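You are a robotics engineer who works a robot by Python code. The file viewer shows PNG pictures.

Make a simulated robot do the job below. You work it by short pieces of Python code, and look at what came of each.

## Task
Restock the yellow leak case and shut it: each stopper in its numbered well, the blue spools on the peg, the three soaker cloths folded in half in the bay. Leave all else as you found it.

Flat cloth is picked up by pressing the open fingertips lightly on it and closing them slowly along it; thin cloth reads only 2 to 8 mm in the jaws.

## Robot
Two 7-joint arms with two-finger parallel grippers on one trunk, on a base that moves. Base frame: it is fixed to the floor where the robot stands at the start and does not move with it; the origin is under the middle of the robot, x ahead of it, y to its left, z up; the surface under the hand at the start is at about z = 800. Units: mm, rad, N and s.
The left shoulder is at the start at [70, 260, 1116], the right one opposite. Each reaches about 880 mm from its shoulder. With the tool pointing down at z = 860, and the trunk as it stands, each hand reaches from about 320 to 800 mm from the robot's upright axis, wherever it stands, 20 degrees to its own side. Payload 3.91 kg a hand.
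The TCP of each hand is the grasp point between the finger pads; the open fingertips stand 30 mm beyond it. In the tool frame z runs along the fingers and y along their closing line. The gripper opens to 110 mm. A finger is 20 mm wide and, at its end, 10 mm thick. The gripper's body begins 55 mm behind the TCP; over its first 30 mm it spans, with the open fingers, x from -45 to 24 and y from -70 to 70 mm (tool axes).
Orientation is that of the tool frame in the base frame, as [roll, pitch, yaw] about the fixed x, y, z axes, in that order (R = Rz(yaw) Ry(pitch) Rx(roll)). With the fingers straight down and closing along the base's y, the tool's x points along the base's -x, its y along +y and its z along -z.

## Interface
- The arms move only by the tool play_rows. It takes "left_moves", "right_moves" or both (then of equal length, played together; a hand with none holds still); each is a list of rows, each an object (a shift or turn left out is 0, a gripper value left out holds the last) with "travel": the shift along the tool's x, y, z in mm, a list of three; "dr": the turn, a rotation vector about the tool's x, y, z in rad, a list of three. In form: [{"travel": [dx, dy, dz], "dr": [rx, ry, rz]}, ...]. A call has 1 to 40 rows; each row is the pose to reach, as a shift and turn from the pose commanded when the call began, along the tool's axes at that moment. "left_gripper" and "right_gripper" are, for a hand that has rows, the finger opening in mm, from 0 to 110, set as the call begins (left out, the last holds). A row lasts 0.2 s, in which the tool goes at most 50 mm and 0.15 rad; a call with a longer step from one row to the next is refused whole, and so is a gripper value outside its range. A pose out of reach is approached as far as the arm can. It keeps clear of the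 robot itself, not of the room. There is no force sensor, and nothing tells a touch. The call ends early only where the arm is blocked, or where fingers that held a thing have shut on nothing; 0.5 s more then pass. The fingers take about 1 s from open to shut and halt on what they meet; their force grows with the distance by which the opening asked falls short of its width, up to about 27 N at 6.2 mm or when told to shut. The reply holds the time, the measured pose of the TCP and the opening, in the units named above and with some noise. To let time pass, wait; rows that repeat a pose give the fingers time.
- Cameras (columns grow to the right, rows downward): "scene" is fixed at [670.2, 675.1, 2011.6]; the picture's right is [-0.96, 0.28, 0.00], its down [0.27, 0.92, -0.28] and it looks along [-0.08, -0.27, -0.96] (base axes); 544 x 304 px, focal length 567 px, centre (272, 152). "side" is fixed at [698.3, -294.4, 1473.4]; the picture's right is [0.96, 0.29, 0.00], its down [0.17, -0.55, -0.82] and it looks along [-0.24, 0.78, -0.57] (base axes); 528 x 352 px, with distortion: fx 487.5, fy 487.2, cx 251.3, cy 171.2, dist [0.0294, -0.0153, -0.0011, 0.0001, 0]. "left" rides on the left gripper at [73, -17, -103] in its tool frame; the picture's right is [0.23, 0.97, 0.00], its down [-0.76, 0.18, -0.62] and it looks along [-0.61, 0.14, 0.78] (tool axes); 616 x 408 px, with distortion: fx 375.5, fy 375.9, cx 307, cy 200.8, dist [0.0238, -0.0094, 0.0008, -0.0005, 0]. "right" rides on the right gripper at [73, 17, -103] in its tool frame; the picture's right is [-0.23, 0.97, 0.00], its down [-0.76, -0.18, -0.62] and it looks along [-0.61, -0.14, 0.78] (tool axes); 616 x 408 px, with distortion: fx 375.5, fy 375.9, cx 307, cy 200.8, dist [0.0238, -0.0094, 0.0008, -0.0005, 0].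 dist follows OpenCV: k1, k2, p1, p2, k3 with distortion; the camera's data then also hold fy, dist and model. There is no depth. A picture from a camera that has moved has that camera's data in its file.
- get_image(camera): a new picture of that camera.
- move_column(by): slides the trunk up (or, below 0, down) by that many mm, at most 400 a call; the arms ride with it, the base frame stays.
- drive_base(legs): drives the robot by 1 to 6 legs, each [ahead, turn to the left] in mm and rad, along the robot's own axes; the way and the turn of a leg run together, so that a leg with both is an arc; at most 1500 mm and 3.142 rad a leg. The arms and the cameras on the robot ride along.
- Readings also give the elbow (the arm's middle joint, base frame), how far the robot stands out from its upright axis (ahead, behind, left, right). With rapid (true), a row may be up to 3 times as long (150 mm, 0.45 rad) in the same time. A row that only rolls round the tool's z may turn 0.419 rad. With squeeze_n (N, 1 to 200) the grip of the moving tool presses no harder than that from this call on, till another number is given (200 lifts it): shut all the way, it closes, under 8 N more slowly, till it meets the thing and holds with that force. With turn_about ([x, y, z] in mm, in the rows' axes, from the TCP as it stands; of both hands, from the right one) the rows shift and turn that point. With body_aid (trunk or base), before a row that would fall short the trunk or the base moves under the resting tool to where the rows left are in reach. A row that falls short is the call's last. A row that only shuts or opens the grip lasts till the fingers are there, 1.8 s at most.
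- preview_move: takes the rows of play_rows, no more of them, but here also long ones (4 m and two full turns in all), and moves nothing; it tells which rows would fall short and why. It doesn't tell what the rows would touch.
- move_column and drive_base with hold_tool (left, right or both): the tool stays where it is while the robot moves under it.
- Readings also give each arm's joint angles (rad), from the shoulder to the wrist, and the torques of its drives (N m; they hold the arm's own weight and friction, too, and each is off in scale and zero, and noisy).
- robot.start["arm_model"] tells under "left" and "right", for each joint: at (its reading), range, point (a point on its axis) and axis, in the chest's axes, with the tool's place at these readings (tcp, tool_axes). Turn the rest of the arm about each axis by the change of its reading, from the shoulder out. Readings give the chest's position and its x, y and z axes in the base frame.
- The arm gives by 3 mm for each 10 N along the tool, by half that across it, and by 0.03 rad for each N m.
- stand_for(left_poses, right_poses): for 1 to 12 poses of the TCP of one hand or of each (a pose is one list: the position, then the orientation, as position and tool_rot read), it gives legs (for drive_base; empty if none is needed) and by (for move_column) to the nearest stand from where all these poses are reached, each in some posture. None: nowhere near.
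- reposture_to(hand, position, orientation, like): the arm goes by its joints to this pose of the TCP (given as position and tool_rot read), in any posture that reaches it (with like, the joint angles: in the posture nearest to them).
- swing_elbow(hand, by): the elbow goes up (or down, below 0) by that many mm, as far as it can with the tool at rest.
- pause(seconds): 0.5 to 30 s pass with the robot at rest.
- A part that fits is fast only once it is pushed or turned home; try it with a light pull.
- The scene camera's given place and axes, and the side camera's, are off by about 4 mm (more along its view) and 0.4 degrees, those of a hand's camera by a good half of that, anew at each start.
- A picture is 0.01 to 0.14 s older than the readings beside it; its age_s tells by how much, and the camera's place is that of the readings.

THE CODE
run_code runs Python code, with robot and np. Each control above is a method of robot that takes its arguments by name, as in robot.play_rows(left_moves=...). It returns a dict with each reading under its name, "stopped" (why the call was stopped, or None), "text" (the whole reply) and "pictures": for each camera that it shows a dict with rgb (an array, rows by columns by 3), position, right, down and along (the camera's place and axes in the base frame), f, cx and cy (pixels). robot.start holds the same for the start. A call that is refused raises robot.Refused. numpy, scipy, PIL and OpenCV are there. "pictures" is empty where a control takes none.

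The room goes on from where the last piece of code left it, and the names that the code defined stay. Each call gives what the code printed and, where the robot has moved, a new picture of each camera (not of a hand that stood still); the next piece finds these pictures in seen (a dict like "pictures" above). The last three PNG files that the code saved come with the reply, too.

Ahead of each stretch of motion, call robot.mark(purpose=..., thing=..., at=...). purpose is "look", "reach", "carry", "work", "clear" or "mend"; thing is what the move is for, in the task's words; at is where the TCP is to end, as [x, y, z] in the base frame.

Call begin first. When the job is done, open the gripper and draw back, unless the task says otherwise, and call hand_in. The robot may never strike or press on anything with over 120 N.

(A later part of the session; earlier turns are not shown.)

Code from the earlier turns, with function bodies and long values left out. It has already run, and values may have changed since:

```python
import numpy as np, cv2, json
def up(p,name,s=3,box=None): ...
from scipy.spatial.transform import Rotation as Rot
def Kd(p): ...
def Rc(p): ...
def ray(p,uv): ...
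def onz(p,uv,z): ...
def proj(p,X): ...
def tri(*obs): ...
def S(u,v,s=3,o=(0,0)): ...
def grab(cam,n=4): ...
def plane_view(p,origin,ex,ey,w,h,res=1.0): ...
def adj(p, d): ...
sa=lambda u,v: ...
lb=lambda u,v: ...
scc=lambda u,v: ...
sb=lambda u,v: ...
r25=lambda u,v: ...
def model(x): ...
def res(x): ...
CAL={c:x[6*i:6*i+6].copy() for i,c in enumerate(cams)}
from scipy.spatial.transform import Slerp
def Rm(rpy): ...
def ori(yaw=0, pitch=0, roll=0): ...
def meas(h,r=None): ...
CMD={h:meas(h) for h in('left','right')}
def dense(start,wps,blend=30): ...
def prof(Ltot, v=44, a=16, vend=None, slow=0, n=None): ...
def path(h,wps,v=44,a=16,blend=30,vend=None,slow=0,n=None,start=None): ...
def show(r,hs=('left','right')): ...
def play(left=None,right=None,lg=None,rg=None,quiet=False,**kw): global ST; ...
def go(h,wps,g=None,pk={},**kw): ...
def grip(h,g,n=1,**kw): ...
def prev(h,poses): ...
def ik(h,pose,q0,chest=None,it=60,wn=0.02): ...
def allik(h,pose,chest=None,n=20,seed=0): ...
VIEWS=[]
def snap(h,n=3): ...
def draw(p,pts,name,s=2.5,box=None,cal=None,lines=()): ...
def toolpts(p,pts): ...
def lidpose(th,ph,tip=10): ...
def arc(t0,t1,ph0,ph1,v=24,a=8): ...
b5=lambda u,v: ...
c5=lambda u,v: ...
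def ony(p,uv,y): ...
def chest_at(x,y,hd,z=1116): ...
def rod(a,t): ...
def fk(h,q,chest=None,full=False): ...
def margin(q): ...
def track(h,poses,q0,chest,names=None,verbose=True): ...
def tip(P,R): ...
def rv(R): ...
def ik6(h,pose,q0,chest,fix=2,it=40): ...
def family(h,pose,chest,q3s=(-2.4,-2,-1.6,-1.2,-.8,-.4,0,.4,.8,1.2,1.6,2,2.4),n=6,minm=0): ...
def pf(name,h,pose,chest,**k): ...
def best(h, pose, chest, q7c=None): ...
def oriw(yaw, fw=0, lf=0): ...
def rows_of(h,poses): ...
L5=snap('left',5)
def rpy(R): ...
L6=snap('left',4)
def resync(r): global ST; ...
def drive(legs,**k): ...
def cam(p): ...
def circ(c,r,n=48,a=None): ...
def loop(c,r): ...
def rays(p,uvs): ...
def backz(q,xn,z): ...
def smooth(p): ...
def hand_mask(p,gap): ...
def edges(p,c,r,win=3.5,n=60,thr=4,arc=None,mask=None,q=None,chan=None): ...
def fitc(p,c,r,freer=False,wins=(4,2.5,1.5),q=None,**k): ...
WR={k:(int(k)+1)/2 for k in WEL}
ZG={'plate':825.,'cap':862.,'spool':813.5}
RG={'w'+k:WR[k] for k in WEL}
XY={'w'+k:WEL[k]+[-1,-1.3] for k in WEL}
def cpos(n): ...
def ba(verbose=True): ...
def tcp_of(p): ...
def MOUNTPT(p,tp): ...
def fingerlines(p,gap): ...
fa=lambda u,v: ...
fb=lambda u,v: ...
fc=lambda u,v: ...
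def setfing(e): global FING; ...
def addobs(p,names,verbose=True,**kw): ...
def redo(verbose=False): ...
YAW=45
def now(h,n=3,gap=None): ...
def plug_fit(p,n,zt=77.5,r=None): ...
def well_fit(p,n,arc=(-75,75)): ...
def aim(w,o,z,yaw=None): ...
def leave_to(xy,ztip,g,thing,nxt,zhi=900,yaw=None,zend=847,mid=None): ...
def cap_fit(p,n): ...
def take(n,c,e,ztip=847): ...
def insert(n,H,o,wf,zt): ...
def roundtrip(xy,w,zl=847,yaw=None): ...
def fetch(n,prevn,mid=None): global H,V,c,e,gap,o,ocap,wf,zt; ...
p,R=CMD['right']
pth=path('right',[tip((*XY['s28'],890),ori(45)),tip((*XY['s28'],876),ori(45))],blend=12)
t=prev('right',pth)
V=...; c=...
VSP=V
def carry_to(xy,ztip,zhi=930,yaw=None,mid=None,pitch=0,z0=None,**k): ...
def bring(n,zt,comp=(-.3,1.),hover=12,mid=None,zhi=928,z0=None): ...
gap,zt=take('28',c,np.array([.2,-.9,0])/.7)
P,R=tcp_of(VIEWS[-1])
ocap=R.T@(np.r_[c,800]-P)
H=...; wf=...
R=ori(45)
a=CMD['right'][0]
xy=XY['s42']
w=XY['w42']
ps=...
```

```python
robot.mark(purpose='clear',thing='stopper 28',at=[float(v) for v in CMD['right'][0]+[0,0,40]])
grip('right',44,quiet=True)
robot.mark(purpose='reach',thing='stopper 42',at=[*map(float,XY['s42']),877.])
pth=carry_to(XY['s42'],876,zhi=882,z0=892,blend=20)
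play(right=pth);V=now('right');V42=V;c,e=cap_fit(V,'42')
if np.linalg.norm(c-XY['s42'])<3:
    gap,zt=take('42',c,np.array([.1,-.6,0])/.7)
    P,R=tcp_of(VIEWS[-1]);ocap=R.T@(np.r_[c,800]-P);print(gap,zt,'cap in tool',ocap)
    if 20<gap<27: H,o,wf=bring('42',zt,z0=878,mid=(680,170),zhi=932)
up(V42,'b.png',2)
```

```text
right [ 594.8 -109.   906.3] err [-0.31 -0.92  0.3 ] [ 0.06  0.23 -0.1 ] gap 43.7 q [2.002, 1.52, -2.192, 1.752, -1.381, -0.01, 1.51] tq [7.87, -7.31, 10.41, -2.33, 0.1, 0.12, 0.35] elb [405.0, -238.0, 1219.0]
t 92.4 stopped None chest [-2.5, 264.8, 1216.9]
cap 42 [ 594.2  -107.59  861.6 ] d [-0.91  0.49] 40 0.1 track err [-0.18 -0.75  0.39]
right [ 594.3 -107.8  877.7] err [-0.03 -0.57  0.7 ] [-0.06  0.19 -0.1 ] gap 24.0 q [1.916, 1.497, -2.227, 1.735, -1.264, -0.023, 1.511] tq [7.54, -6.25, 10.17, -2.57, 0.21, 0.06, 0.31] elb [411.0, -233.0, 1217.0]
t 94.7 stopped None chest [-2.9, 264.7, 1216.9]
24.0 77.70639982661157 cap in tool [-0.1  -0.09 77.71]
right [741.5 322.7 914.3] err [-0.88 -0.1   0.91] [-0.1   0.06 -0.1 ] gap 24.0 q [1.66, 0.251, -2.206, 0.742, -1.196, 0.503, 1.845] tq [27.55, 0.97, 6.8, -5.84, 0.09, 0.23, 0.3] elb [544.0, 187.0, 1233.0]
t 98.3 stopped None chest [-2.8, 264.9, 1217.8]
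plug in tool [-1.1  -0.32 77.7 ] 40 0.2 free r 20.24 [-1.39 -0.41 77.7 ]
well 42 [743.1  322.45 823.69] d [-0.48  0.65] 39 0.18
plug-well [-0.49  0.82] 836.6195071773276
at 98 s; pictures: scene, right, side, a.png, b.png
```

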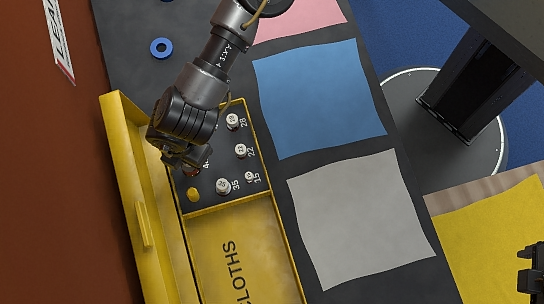

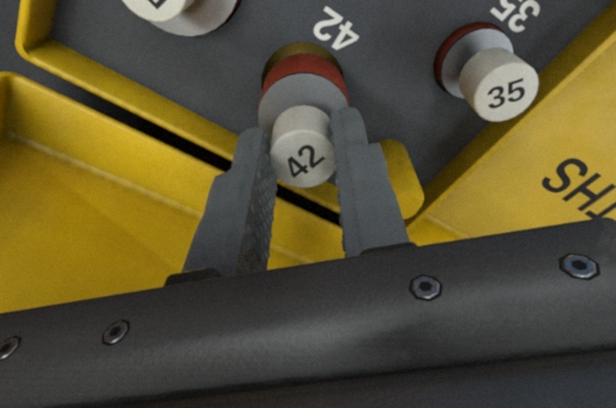

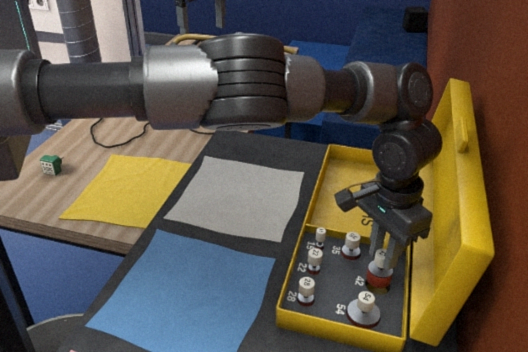

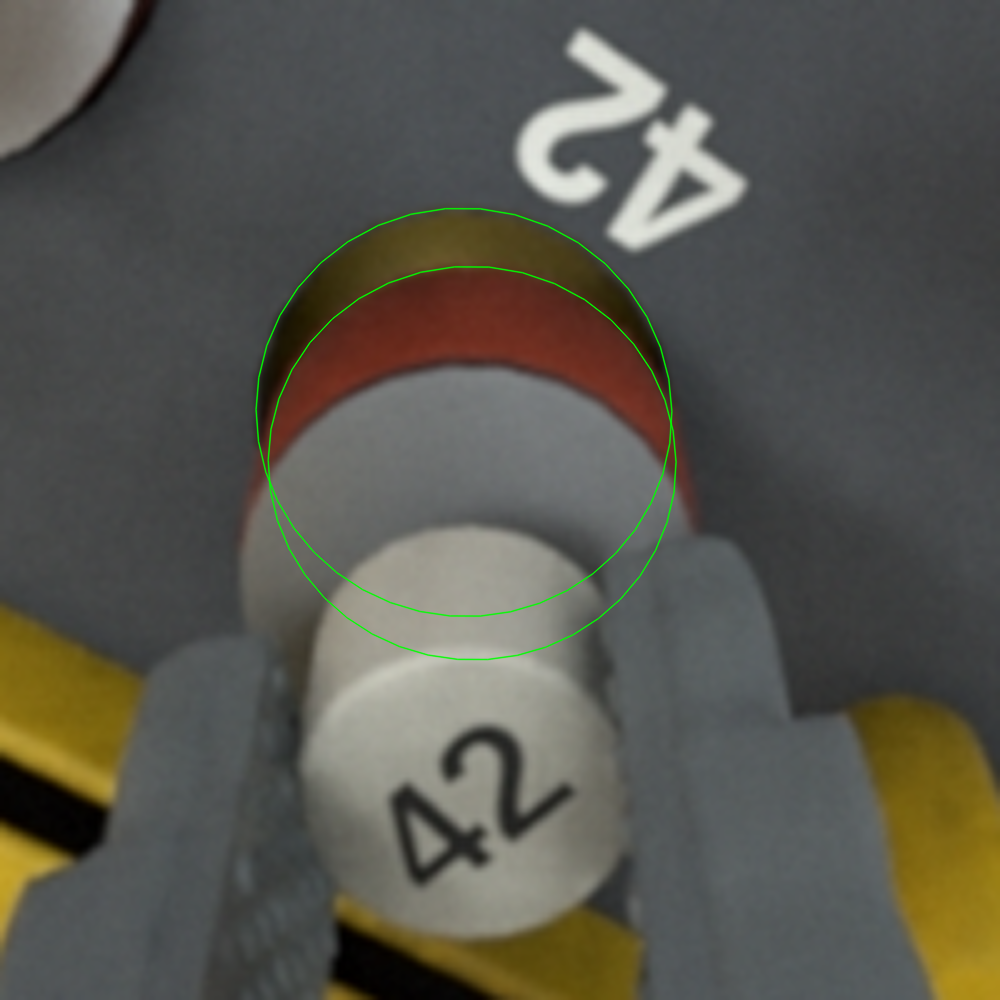

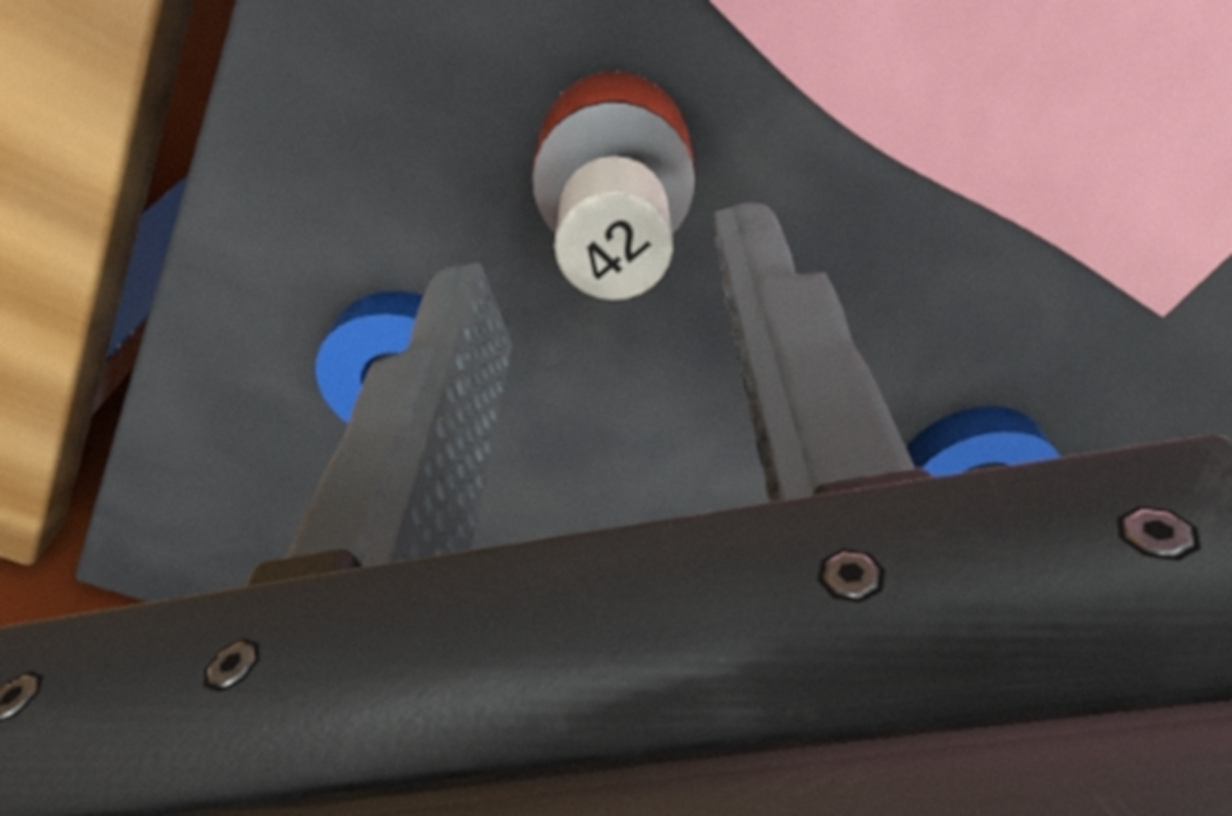

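```python
H42=H
insert('42',H,np.array([-.6,-.2,zt]),wf,zt)
for k in 'ABC':
    for z in(812,814):
        fo=fitc(VSP,(*XY['sp'+k],z),25.5,True,arc=(100,260),n=40,wins=(4,2));fi=fitc(VSP,(*XY['sp'+k],z),12.2,True,n=60,wins=(3,1.5))
        print(k,z,'outer',fo and (fo[0],round(fo[1],2),round(fo[3],2)),'inner',fi and (fi[0],round(fi[1],2),round(fi[3],2),len(fi[2])))
PEG=np.array([753.8,386.])
def pegl(c,r=11,zt=870): return [loop((*c,ZG['plate']),r),loop((*c,zt-4),r),loop((*c,zt),r-4)]
draw(L5,[],'b.png',12,(255,95,335,165),cal=CAL['left'],lines=pegl(PEG))
draw(L6,[],'c.png',10,(536,160,616,260),cal=CAL['left'],lines=pegl(PEG))
```

```text
right [742.9 321.7 883. ] err [-0.2  -0.45  1.29] [-0.1   0.06 -0.1 ] gap 24.0 q [1.597, 0.232, -2.218, 0.679, -1.155, 0.504, 1.833] tq [26.39, 1.19, 6.4, -5.97, 0.27, 0.12, 0.4] elb [542.0, 194.0, 1209.0]
t 99.6 stopped None chest [-2.8, 264.8, 1217.8]
plug-well [ 0.2  -0.45] 805.4573705392174
A 812 outer (array([625.47,  67.54, 812.  ]), np.float64(26.1), 0.08) inner (array([625.54,  67.51, 812.  ]), np.float64(12.42), 0.07, 60)
A 814 outer (array([625.1 ,  66.22, 814.  ]), np.float64(25.83), 0.08) inner (array([625.16,  66.19, 814.  ]), np.float64(12.29), 0.07, 60)
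B 812 outer (array([739.76,  18.16, 812.  ]), np.float64(26.14), 0.09) inner (array([739.87,  18.23, 812.  ]), np.float64(12.37), 0.07, 60)
B 814 outer (array([738.18,  17.34, 814.  ]), np.float64(25.88), 0.09) inner (array([738.31,  17.42, 814.  ]), np.float64(12.25), 0.07, 60)
C 812 outer (array([ 692.26, -128.73,  812.  ]), np.float64(26.12), 0.07) inner (array([ 692.28, -128.72,  812.  ]), np.float64(12.43), 0.06, 60)
C 814 outer (array([ 691.21, -128.02,  814.  ]), np.float64(25.85), 0.07) inner (array([ 691.22, -128.01,  814.  ]), np.float64(12.3), 0.06, 60)
at 100 s; pictures: scene, right, side, a.png, b.png, c.png
```

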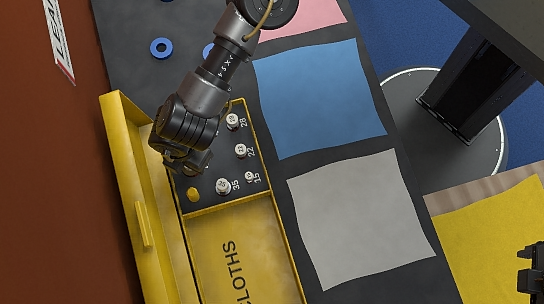

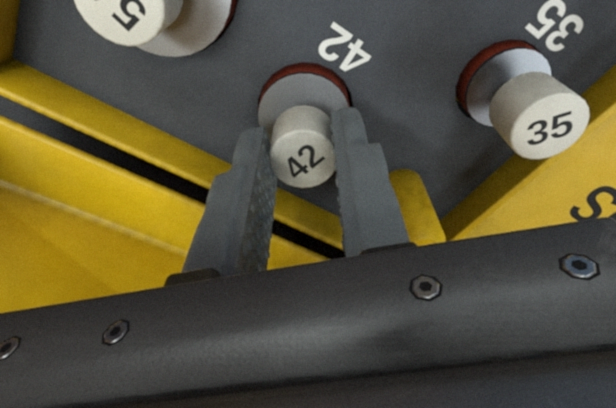

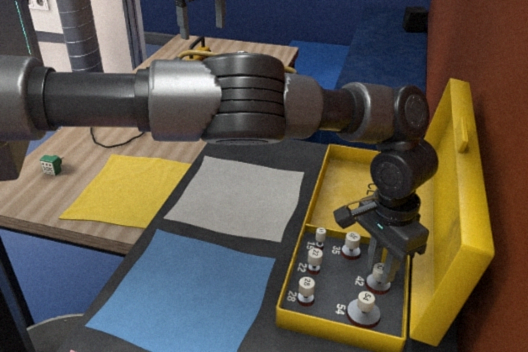

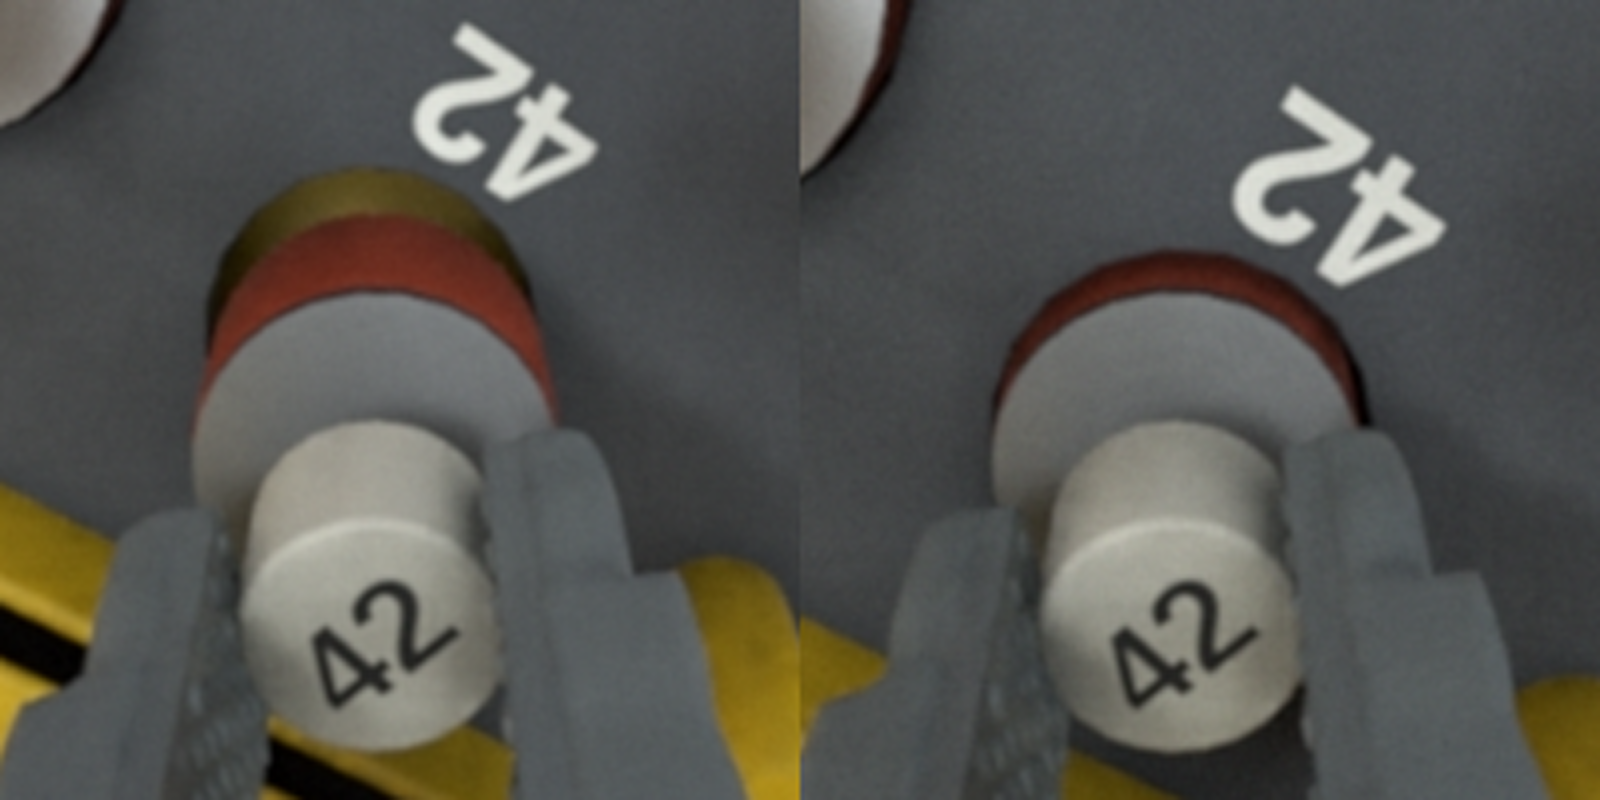

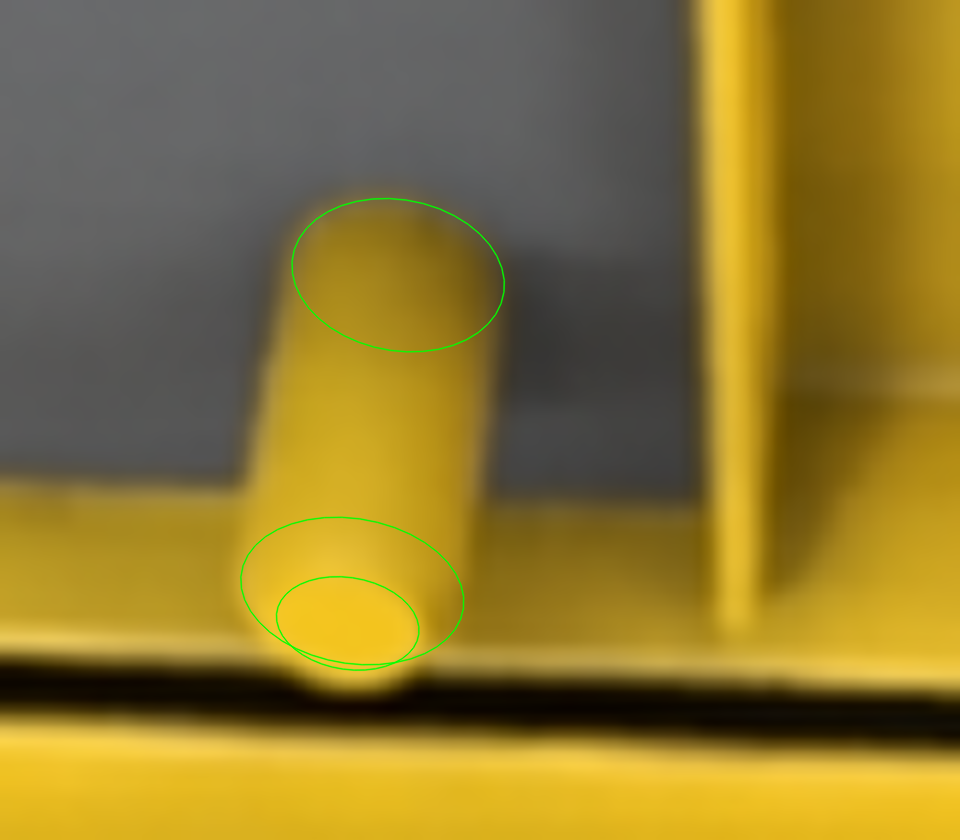

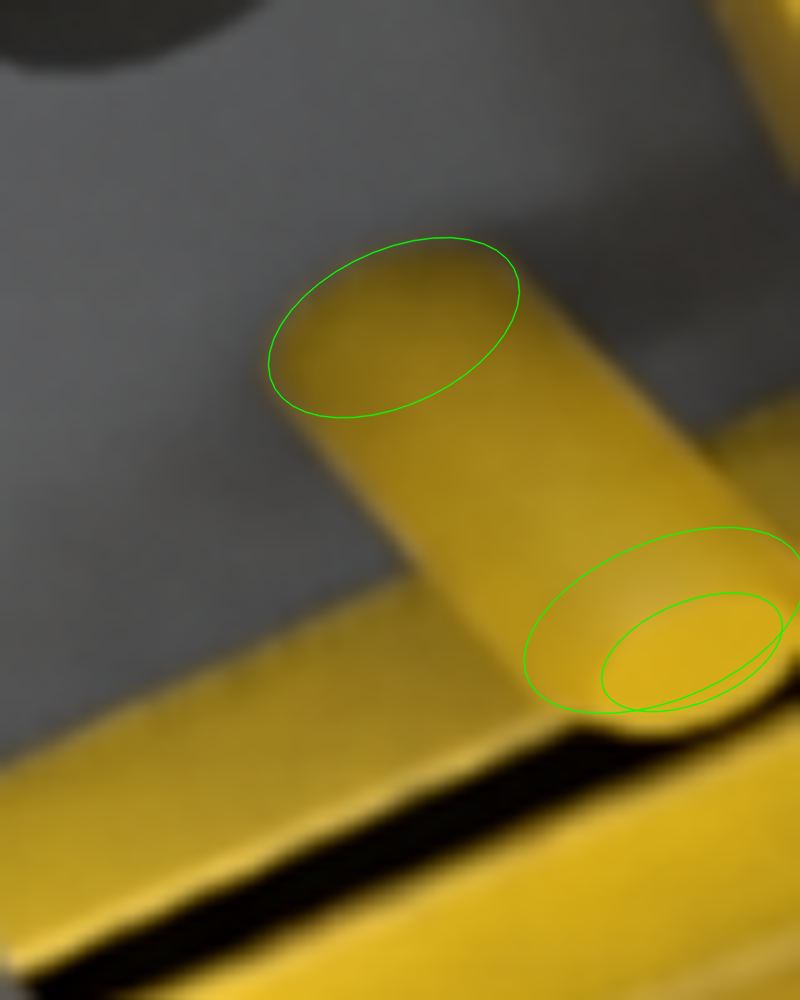

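```python
SPL={'A':np.array([625.3,66.9]),'B':np.array([739.,17.8]),'C':np.array([691.7,-128.4])};ZS=813.
RS=ori(45,12);UD=np.array([np.cos(np.pi/4),np.sin(np.pi/4)])
def sp_pose(c,zb): return tip((*(np.array(c)-4*UD),zb+3.6),RS)   # zb: height of the spool's underside
print('divider/wall',backz(cam(L5),rays(L5,[S(700,500,12,(255,95)),S(600,497,12,(255,95)),S(692,100,12,(255,95))]),824.5))
robot.mark(purpose='clear',thing='stopper 42',at=[float(v) for v in CMD['right'][0]+[0,0,42]])
grip('right',66,quiet=True)
p,R=CMD['right']
robot.mark(purpose='reach',thing='blue spool',at=[float(v) for v in sp_pose(SPL['A'],800)[0]])
pth=path('right',[(p+[0,0,45],R),tip((672,185,897),ori(45,6)),sp_pose(SPL['A'],868),sp_pose(SPL['A'],826)],blend=22)
t=prev('right',pth+[sp_pose(SPL['A'],800),sp_pose(SPL['A'],880),sp_pose(PEG,890),sp_pose(PEG,825)])
def spool_fit(p,c,z=ZS):
    fi=fitc(p,(*c,z),12.35,False,n=60,wins=(5,2.5,1.5));print('spool',fi[0],len(fi[2]),round(fi[3],2));return fi[0][:2]
if 'every row' in t['text']:
    play(right=pth);V=now('right');c=spool_fit(V,SPL['A']);print(tcp_of(V)[0]-CMD['right'][0])
    draw(V,[],'a.png',3,(100,0,520,270),cal=CAL['right'],lines=[loop((*c,ZS),12.35),loop((*c,ZS),26)])
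```

```text
divider/wall [[785.43 416.54 824.5 ]
 [785.52 405.64 824.5 ]
 [727.63 417.17 824.5 ]]
every row is in reach
right [617.5  58.4 859.6] err [-0.56 -1.26  0.66] [ 0.   -0.13 -0.01] gap 65.7 q [1.677, 1.251, -2.094, 1.906, -0.958, -0.171, 1.88] tq [11.96, -1.13, 10.34, -1.75, 0.58, 0.14, 0.3] elb [478.0, -169.0, 1217.0]
t 103.3 stopped None chest [-3.1, 264.3, 1216.6]
spool [625.74  66.99 813.  ] 60 0.16
[-0.4  -1.22  0.72]
at 103 s; pictures: scene, right, side, a.png
```

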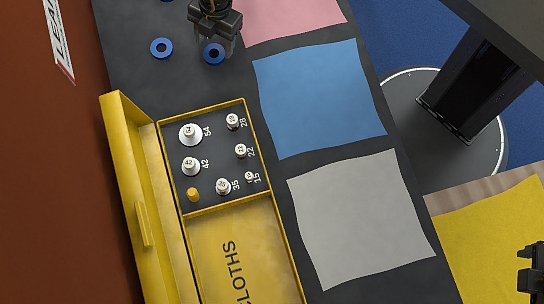

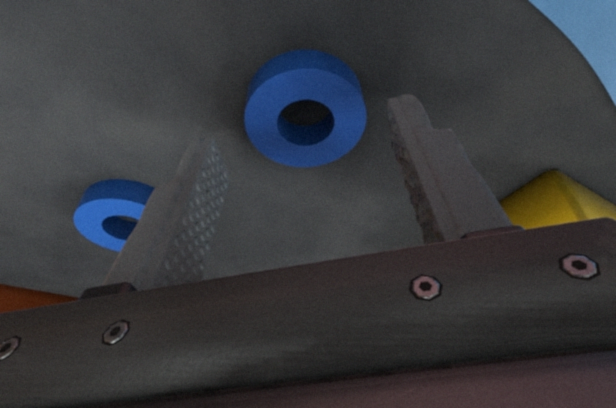

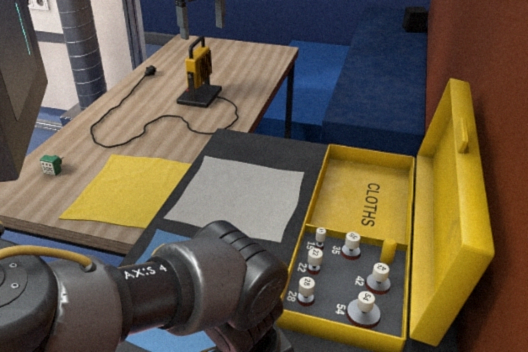

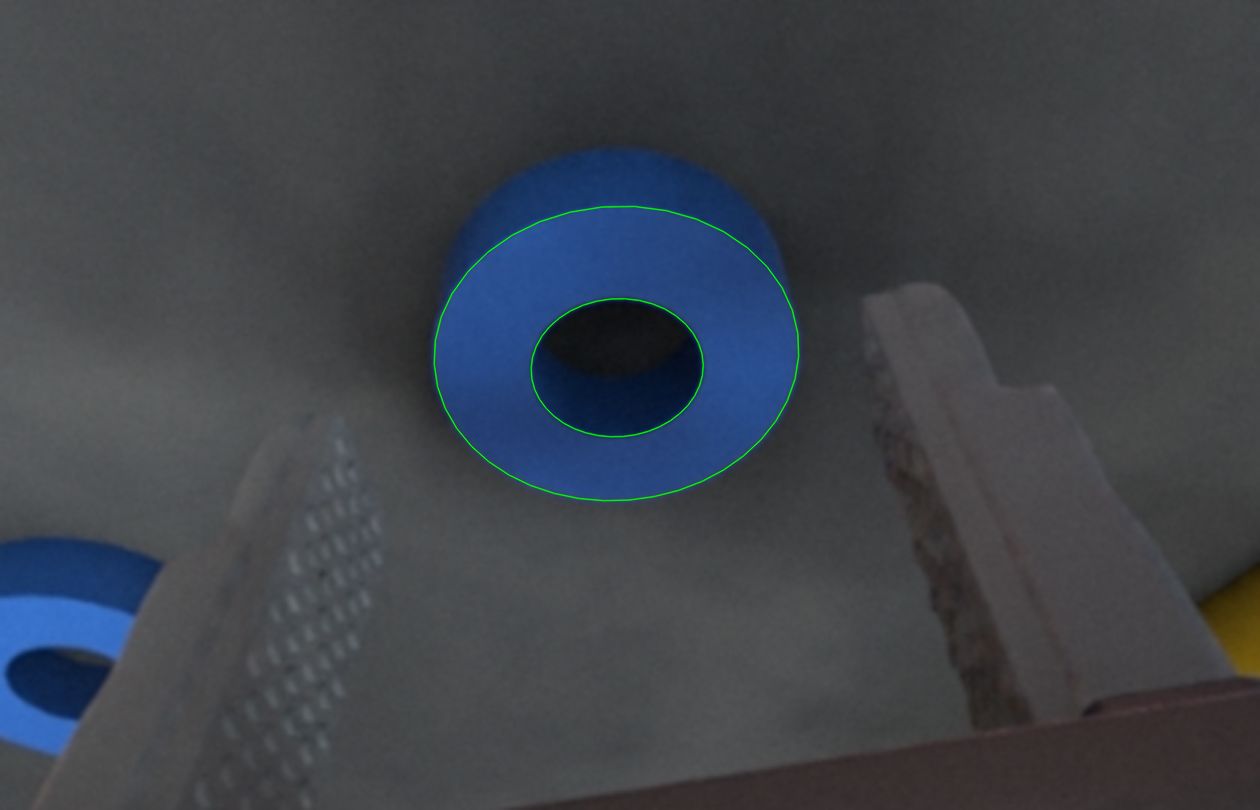

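```python
def sp_pose(c,zb): return tip((*(np.array(c)-5*UD),zb+3.4),RS)
def sp_take(c):
    global GS,oS
    cc=np.array(c)+[.1,.7]
    go('right',[sp_pose(cc,799.5)],g=66,v=16,a=9,pk=dict(quiet=True))
    r=grip('right',0,squeeze_n=15);GS=now('right',3)
    GS['mask']=hand_mask(GS,r['right_finger_gap'])
    c2=spool_fit(GS,c);P,R=tcp_of(GS);oS=R.T@(np.r_[c2,ZS]-P);print('spool top centre in tool',oS,'tip z',(P+30*R[:,2])[2])
    return r['right_finger_gap']
def sp_aim(xy,ztop): return (np.r_[xy,ztop]-RS@oS,RS)
def sp_bring(zfirst=850,mid=(680,170)):
    global HS,pg
    p,R=CMD['right'];tg=PEG+[.5,.4]
    robot.mark(purpose='carry',thing='blue spool',at=[float(v) for v in sp_aim(PEG,838)[0]])
    pth=path('right',[(p+[0,0,zfirst-800],R),sp_aim(mid,903),sp_aim(tg,905),sp_aim(tg,893)],blend=26,vend=12,slow=8)
    t=robot.preview_move(right_moves=rows_of('right',pth))
    if 'every row' not in t['text']: print(t['text']);return
    play(right=pth);HS=now('right',4);P,R=tcp_of(HS);cs=P+R@oS
    c2=spool_fit(HS,cs[:2],cs[2]);print('slip',c2-cs[:2],'spool top',cs)
    draw(HS,[],'a.png',5,(190,0,430,220),cal=CAL['right'],lines=[loop((*PEG,z),11.2) for z in(824.2,)]+[loop((*PEG,872),7),loop(cs,12.35),loop(cs,26)])
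PEG=np.array([753.3,386.3])
gap=sp_take(c)
if 48<gap<55: sp_bring()
```

```text
right [618.   58.9 832.4] err [ 0.11 -0.85  0.16] [ 0.13 -0.   -0.08] gap 51.1 q [1.599, 1.23, -2.1, 1.862, -0.878, -0.19, 1.85] tq [12.3, 0.25, 9.71, -2.08, 0.71, 0.1, 0.29] elb [483.0, -163.0, 1205.0]
t 105.7 stopped None chest [-2.8, 264.7, 1216.6]
spool [625.7   66.53 813.  ] 60 0.11
spool top centre in tool [-6.35 -0.06 21.09] tip z 802.9525108826342
right [746.1 378.1 913.1] err [-0.17 -1.15  0.79] [ 0.21 -0.08 -0.08] gap 51.1 q [1.634, 0.316, -2.002, 0.909, -1.07, 0.222, 1.965] tq [25.55, -0.08, 8.07, -4.63, 0.68, 0.16, 0.3] elb [550.0, 166.0, 1227.0]
t 108.6 stopped None chest [-2.6, 264.5, 1216.8]
spool [753.73 385.48 893.84] 60 0.18
slip [-0.06 -0.01] spool top [753.79 385.49 893.84]
at 109 s; pictures: scene, right, side, a.png
```

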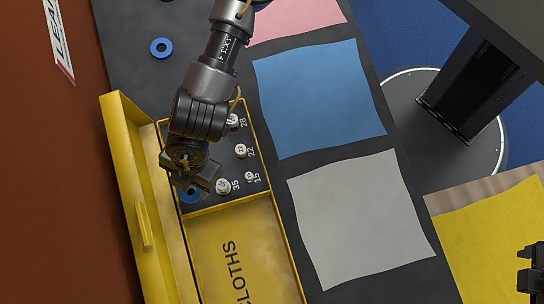

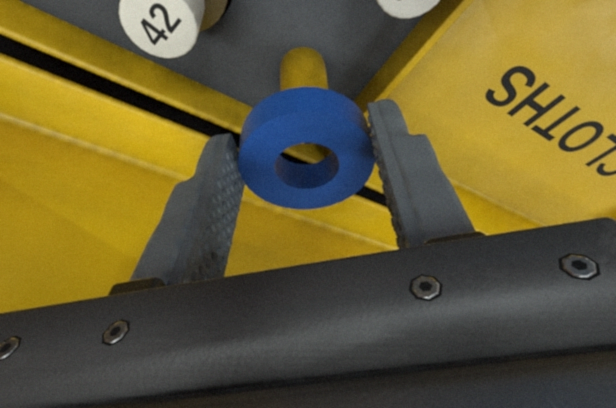

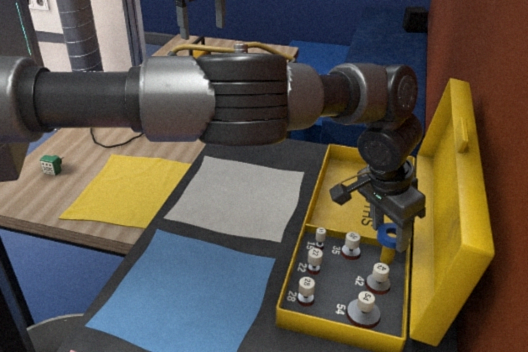

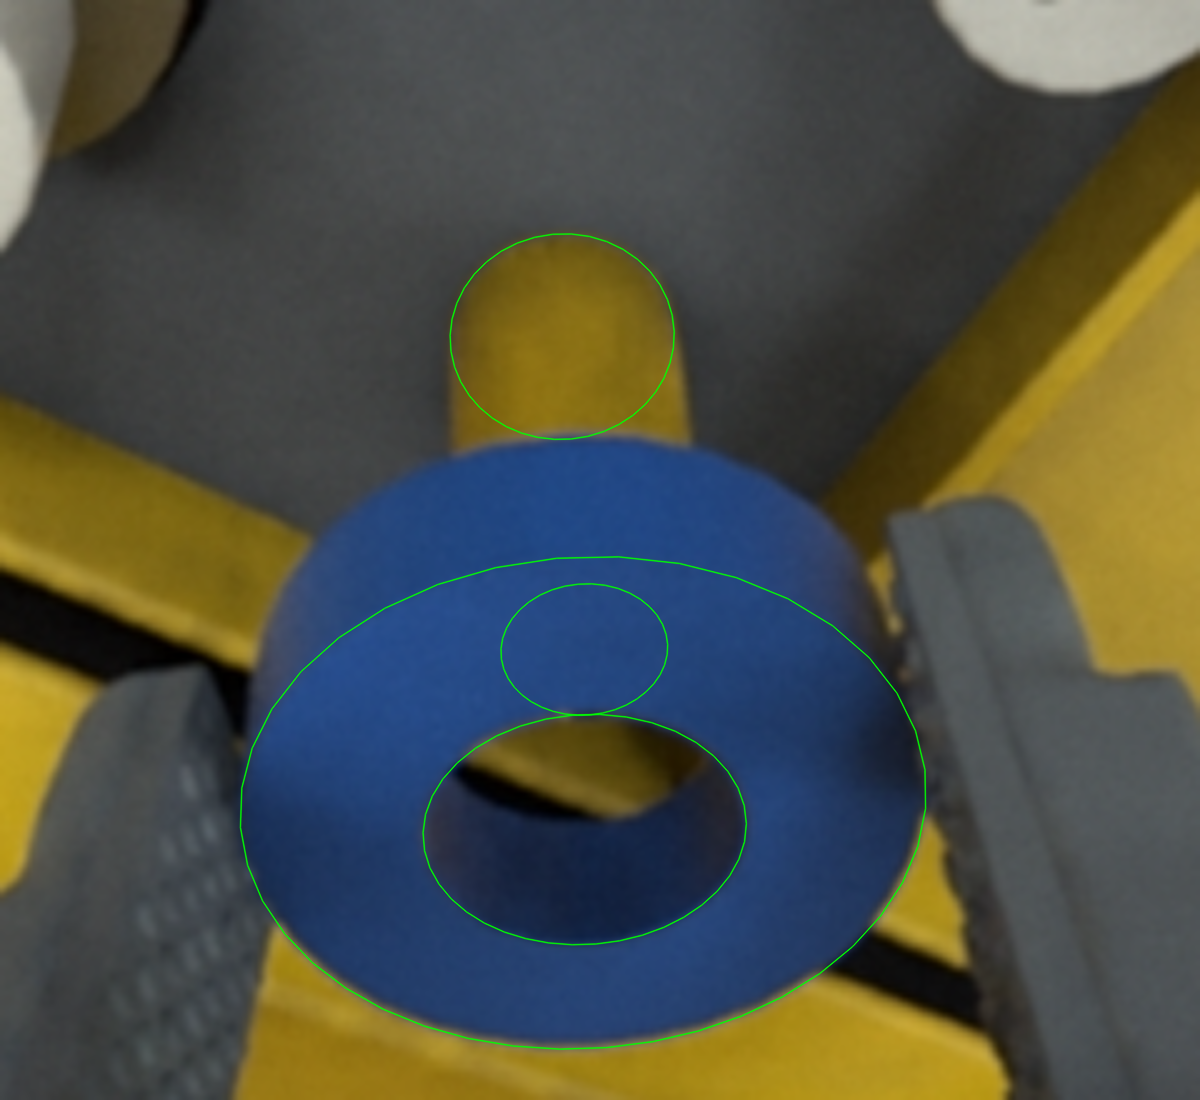

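```python
for nm,p in(('V',V),('GS',GS)):
    f=fitc(p,(625.7,66.7,800),25.9,False,arc=(-60,60),n=40,chan=[-1,0,1],wins=(4,2));print(nm,'bottom',f[0],f[3])
f=fitc(HS,(*PEG,824.3),11.2,False,arc=(-85,85),n=40,chan=[1,0,-1],wins=(4,2));print('peg',f[0],f[3])
f=fitc(HS,(*PEG,824.3),11.2,True,arc=(-88,88),n=40,chan=[1,0,-1],wins=(4,2));print('peg',f[0],f[1],f[3])
P,R=tcp_of(HS);cs=P+R@oS
f=fitc(HS,(cs[0],cs[1],cs[2]-13),25.9,False,arc=(-50,50),n=40,chan=[-1,0,1],wins=(4,2));print('held bottom',f[0],f[3])
```

```text
V bottom [625.21  66.63 800.  ] 0.14134431066462463
GS bottom [625.17  66.19 800.  ] 0.18791432514936546
peg [753.39 386.49 824.3 ] 0.21725703544961925
peg [753.17 386.34 824.3 ] 10.989596767247528 0.12173812540615
held bottom [753.22 385.12 880.84] 0.15865637760630893
at 109 s; pictures: none, as the robot has not moved
```

```python
PEG=np.array([753.3,386.4])
def sp_thread(zb):
    P,R=tcp_of(HS);cs=P+R@oS;cb=cs[:2]-[.5,.35]
    d=np.r_[PEG-cb,0];p,R=CMD['right'];dz=zb-(cs[2]-13)
    go('right',[(p+d+[0,0,-5],R),(p+d+[0,0,dz],R)],v=11,a=5,blend=2)
    H3=now('right',2);P,R=tcp_of(H3);cs=P+R@oS;print('spool',cs,'-peg',cs[:2]-[.5,.35]-PEG)
    draw(H3,[],'a.png',4,(170,30,460,270),cal=CAL['right'],lines=[loop(cs,26)])
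sp_thread(825.2)
```

```text
right [745.8 380.1 857.9] err [-0.48 -0.41  1.23] [ 0.13 -0.16 -0.11] gap 51.1 q [1.548, 0.279, -2.063, 0.836, -0.967, 0.234, 1.965] tq [25.78, 1.12, 7.99, -4.4, 0.78, 0.09, 0.33] elb [546.0, 179.0, 1191.9]
t 110.5 stopped None chest [-3.0, 264.7, 1215.1]
spool [753.51 387.66 838.59] -peg [-0.29  0.91]
at 110 s; pictures: scene, right, side, a.png
```

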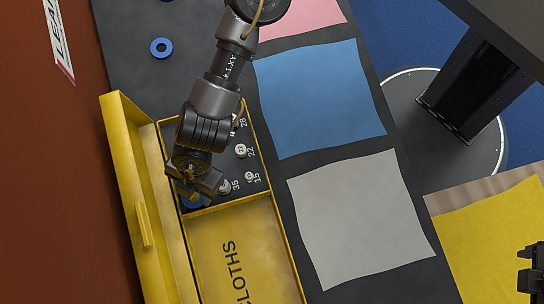

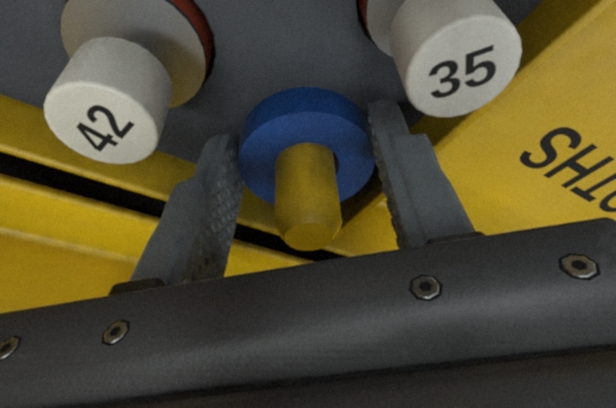

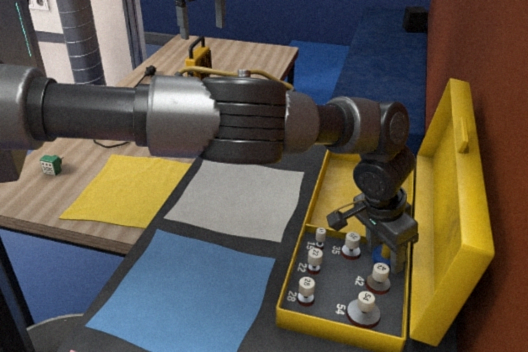

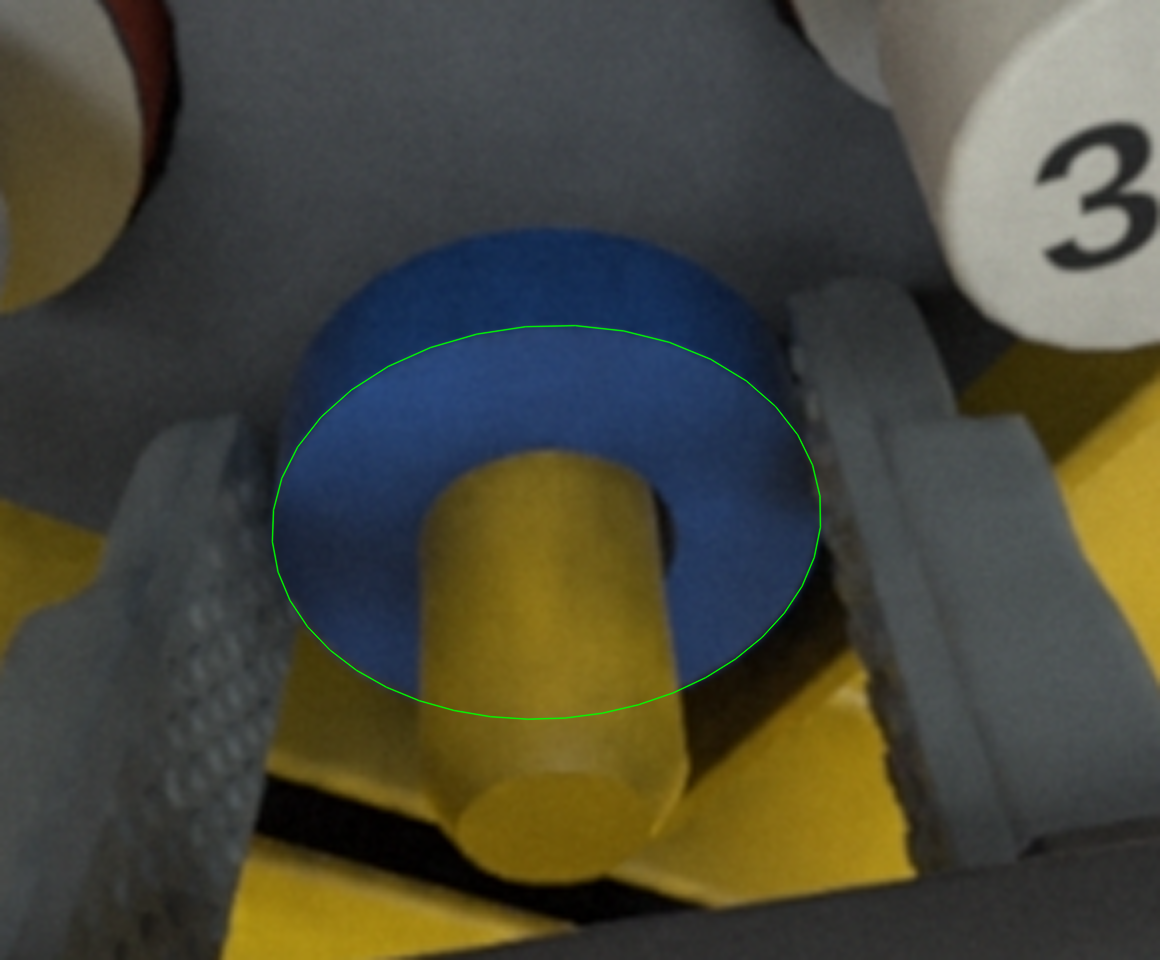

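```python
def sp_next(k,mid=(700,185)):
    global V,c
    p,R=CMD['right']
    robot.mark(purpose='clear',thing='blue spool',at=[float(p[0]),float(p[1]),925.])
    grip('right',56,quiet=True)
    robot.mark(purpose='reach',thing='blue spool',at=[float(v) for v in sp_pose(SPL[k],800)[0]])
    pth=path('right',[(np.r_[p[:2]-8*UD,927],R),sp_pose(mid,890),sp_pose(SPL[k],855),sp_pose(SPL[k],824)],blend=20)
    t=robot.preview_move(right_moves=rows_of('right',pth+[sp_pose(SPL[k],800),sp_pose(SPL[k],850)]))
    if 'every row' not in t['text']: print(t['text']);return False
    r=play(right=pth)
    if r['stopped']: return False
    V=now('right');c=spool_fit(V,SPL[k]);return np.linalg.norm(c-SPL[k])<3
if sp_next('B'):
    gap=sp_take(c)
    if 48<gap<55: sp_bring(mid=(715,170))
```

```text
right [731.1   8.7 857. ] err [ 0.05 -1.15  0.26] [ 0.21 -0.08  0.03] gap 56.1 q [1.651, 1.141, -2.112, 1.374, -0.902, 0.129, 1.562] tq [15.86, -0.61, 9.76, -3.12, 0.6, 0.1, 0.36] elb [503.0, -135.0, 1216.0]
t 114.0 stopped None chest [-2.7, 264.8, 1216.9]
spool [739.25  18.01 813.  ] 60 0.1
right [731.2  10.3 832.5] err [-0.21 -0.47  0.26] [ 0.29 -0.    0.05] gap 49.7 q [1.581, 1.119, -2.107, 1.34, -0.845, 0.127, 1.562] tq [16.21, 0.89, 9.76, -3.6, 0.57, 0.1, 0.33] elb [507.0, -128.0, 1203.0]
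t 116.5 stopped None chest [-2.7, 264.7, 1216.8]
spool [739.15  18.04 813.  ] 60 0.19
spool top centre in tool [-6.69 -0.17 21.41] tip z 803.1962250460803
right [745.8 378.3 913.7] err [-0.11 -0.85  1.15] [ 0.21 -0.08 -0.08] gap 49.7 q [1.642, 0.316, -2.023, 0.92, -1.054, 0.234, 1.977] tq [26.35, -0.05, 8.17, -4.98, 0.47, 0.15, 0.26] elb [550.0, 166.0, 1230.0]
t 119.6 stopped None chest [-2.7, 264.6, 1216.7]
spool [753.72 386.04 894.13] 60 0.24
slip [-0.02  0.02] spool top [753.74 386.02 894.13]
at 120 s; pictures: scene, right, side, a.png
```

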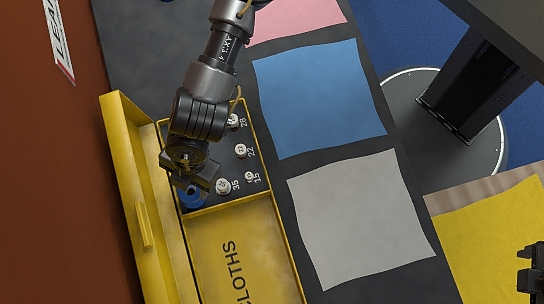

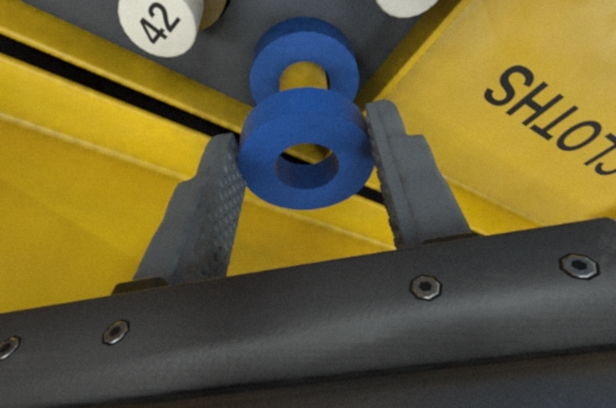

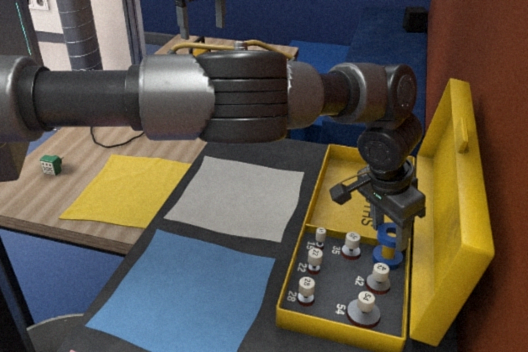

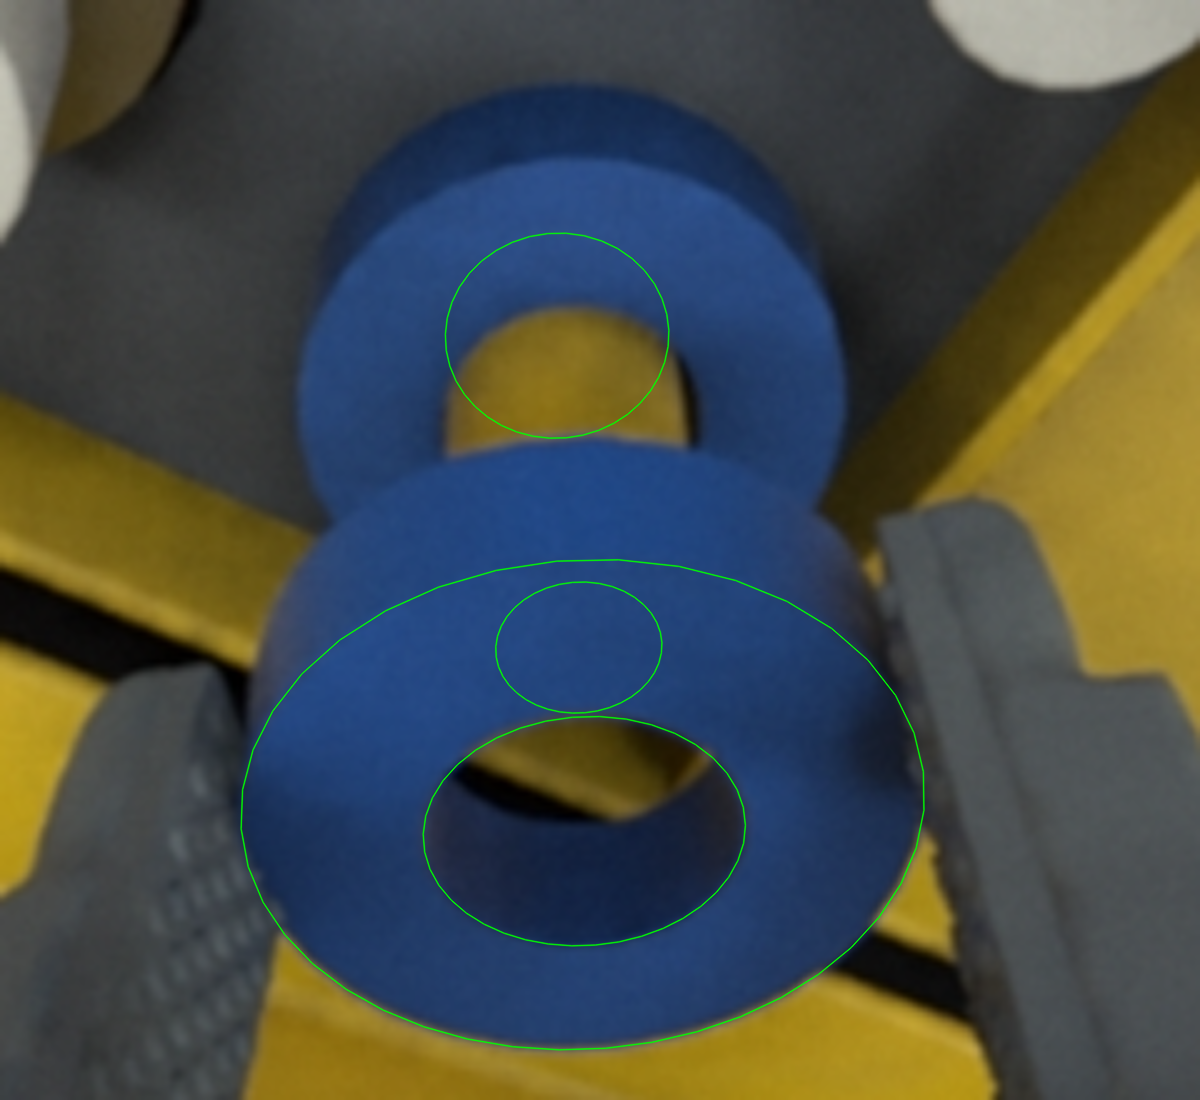

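```python
PEG=np.array([753.4,385.9])
sp_thread(839.0)
```

```text
right [745.8 378.3 871.7] err [-0.27 -1.08  1.28] [ 0.21 -0.08 -0.08] gap 49.7 q [1.562, 0.295, -2.028, 0.855, -1.002, 0.216, 1.953] tq [25.18, 0.44, 7.46, -4.64, 0.69, 0.21, 0.28] elb [548.0, 174.0, 1200.0]
t 121.1 stopped None chest [-3.0, 264.7, 1216.7]
spool [753.82 386.13 852.07] -peg [-0.08 -0.12]
at 121 s; pictures: scene, right, side, a.png
```

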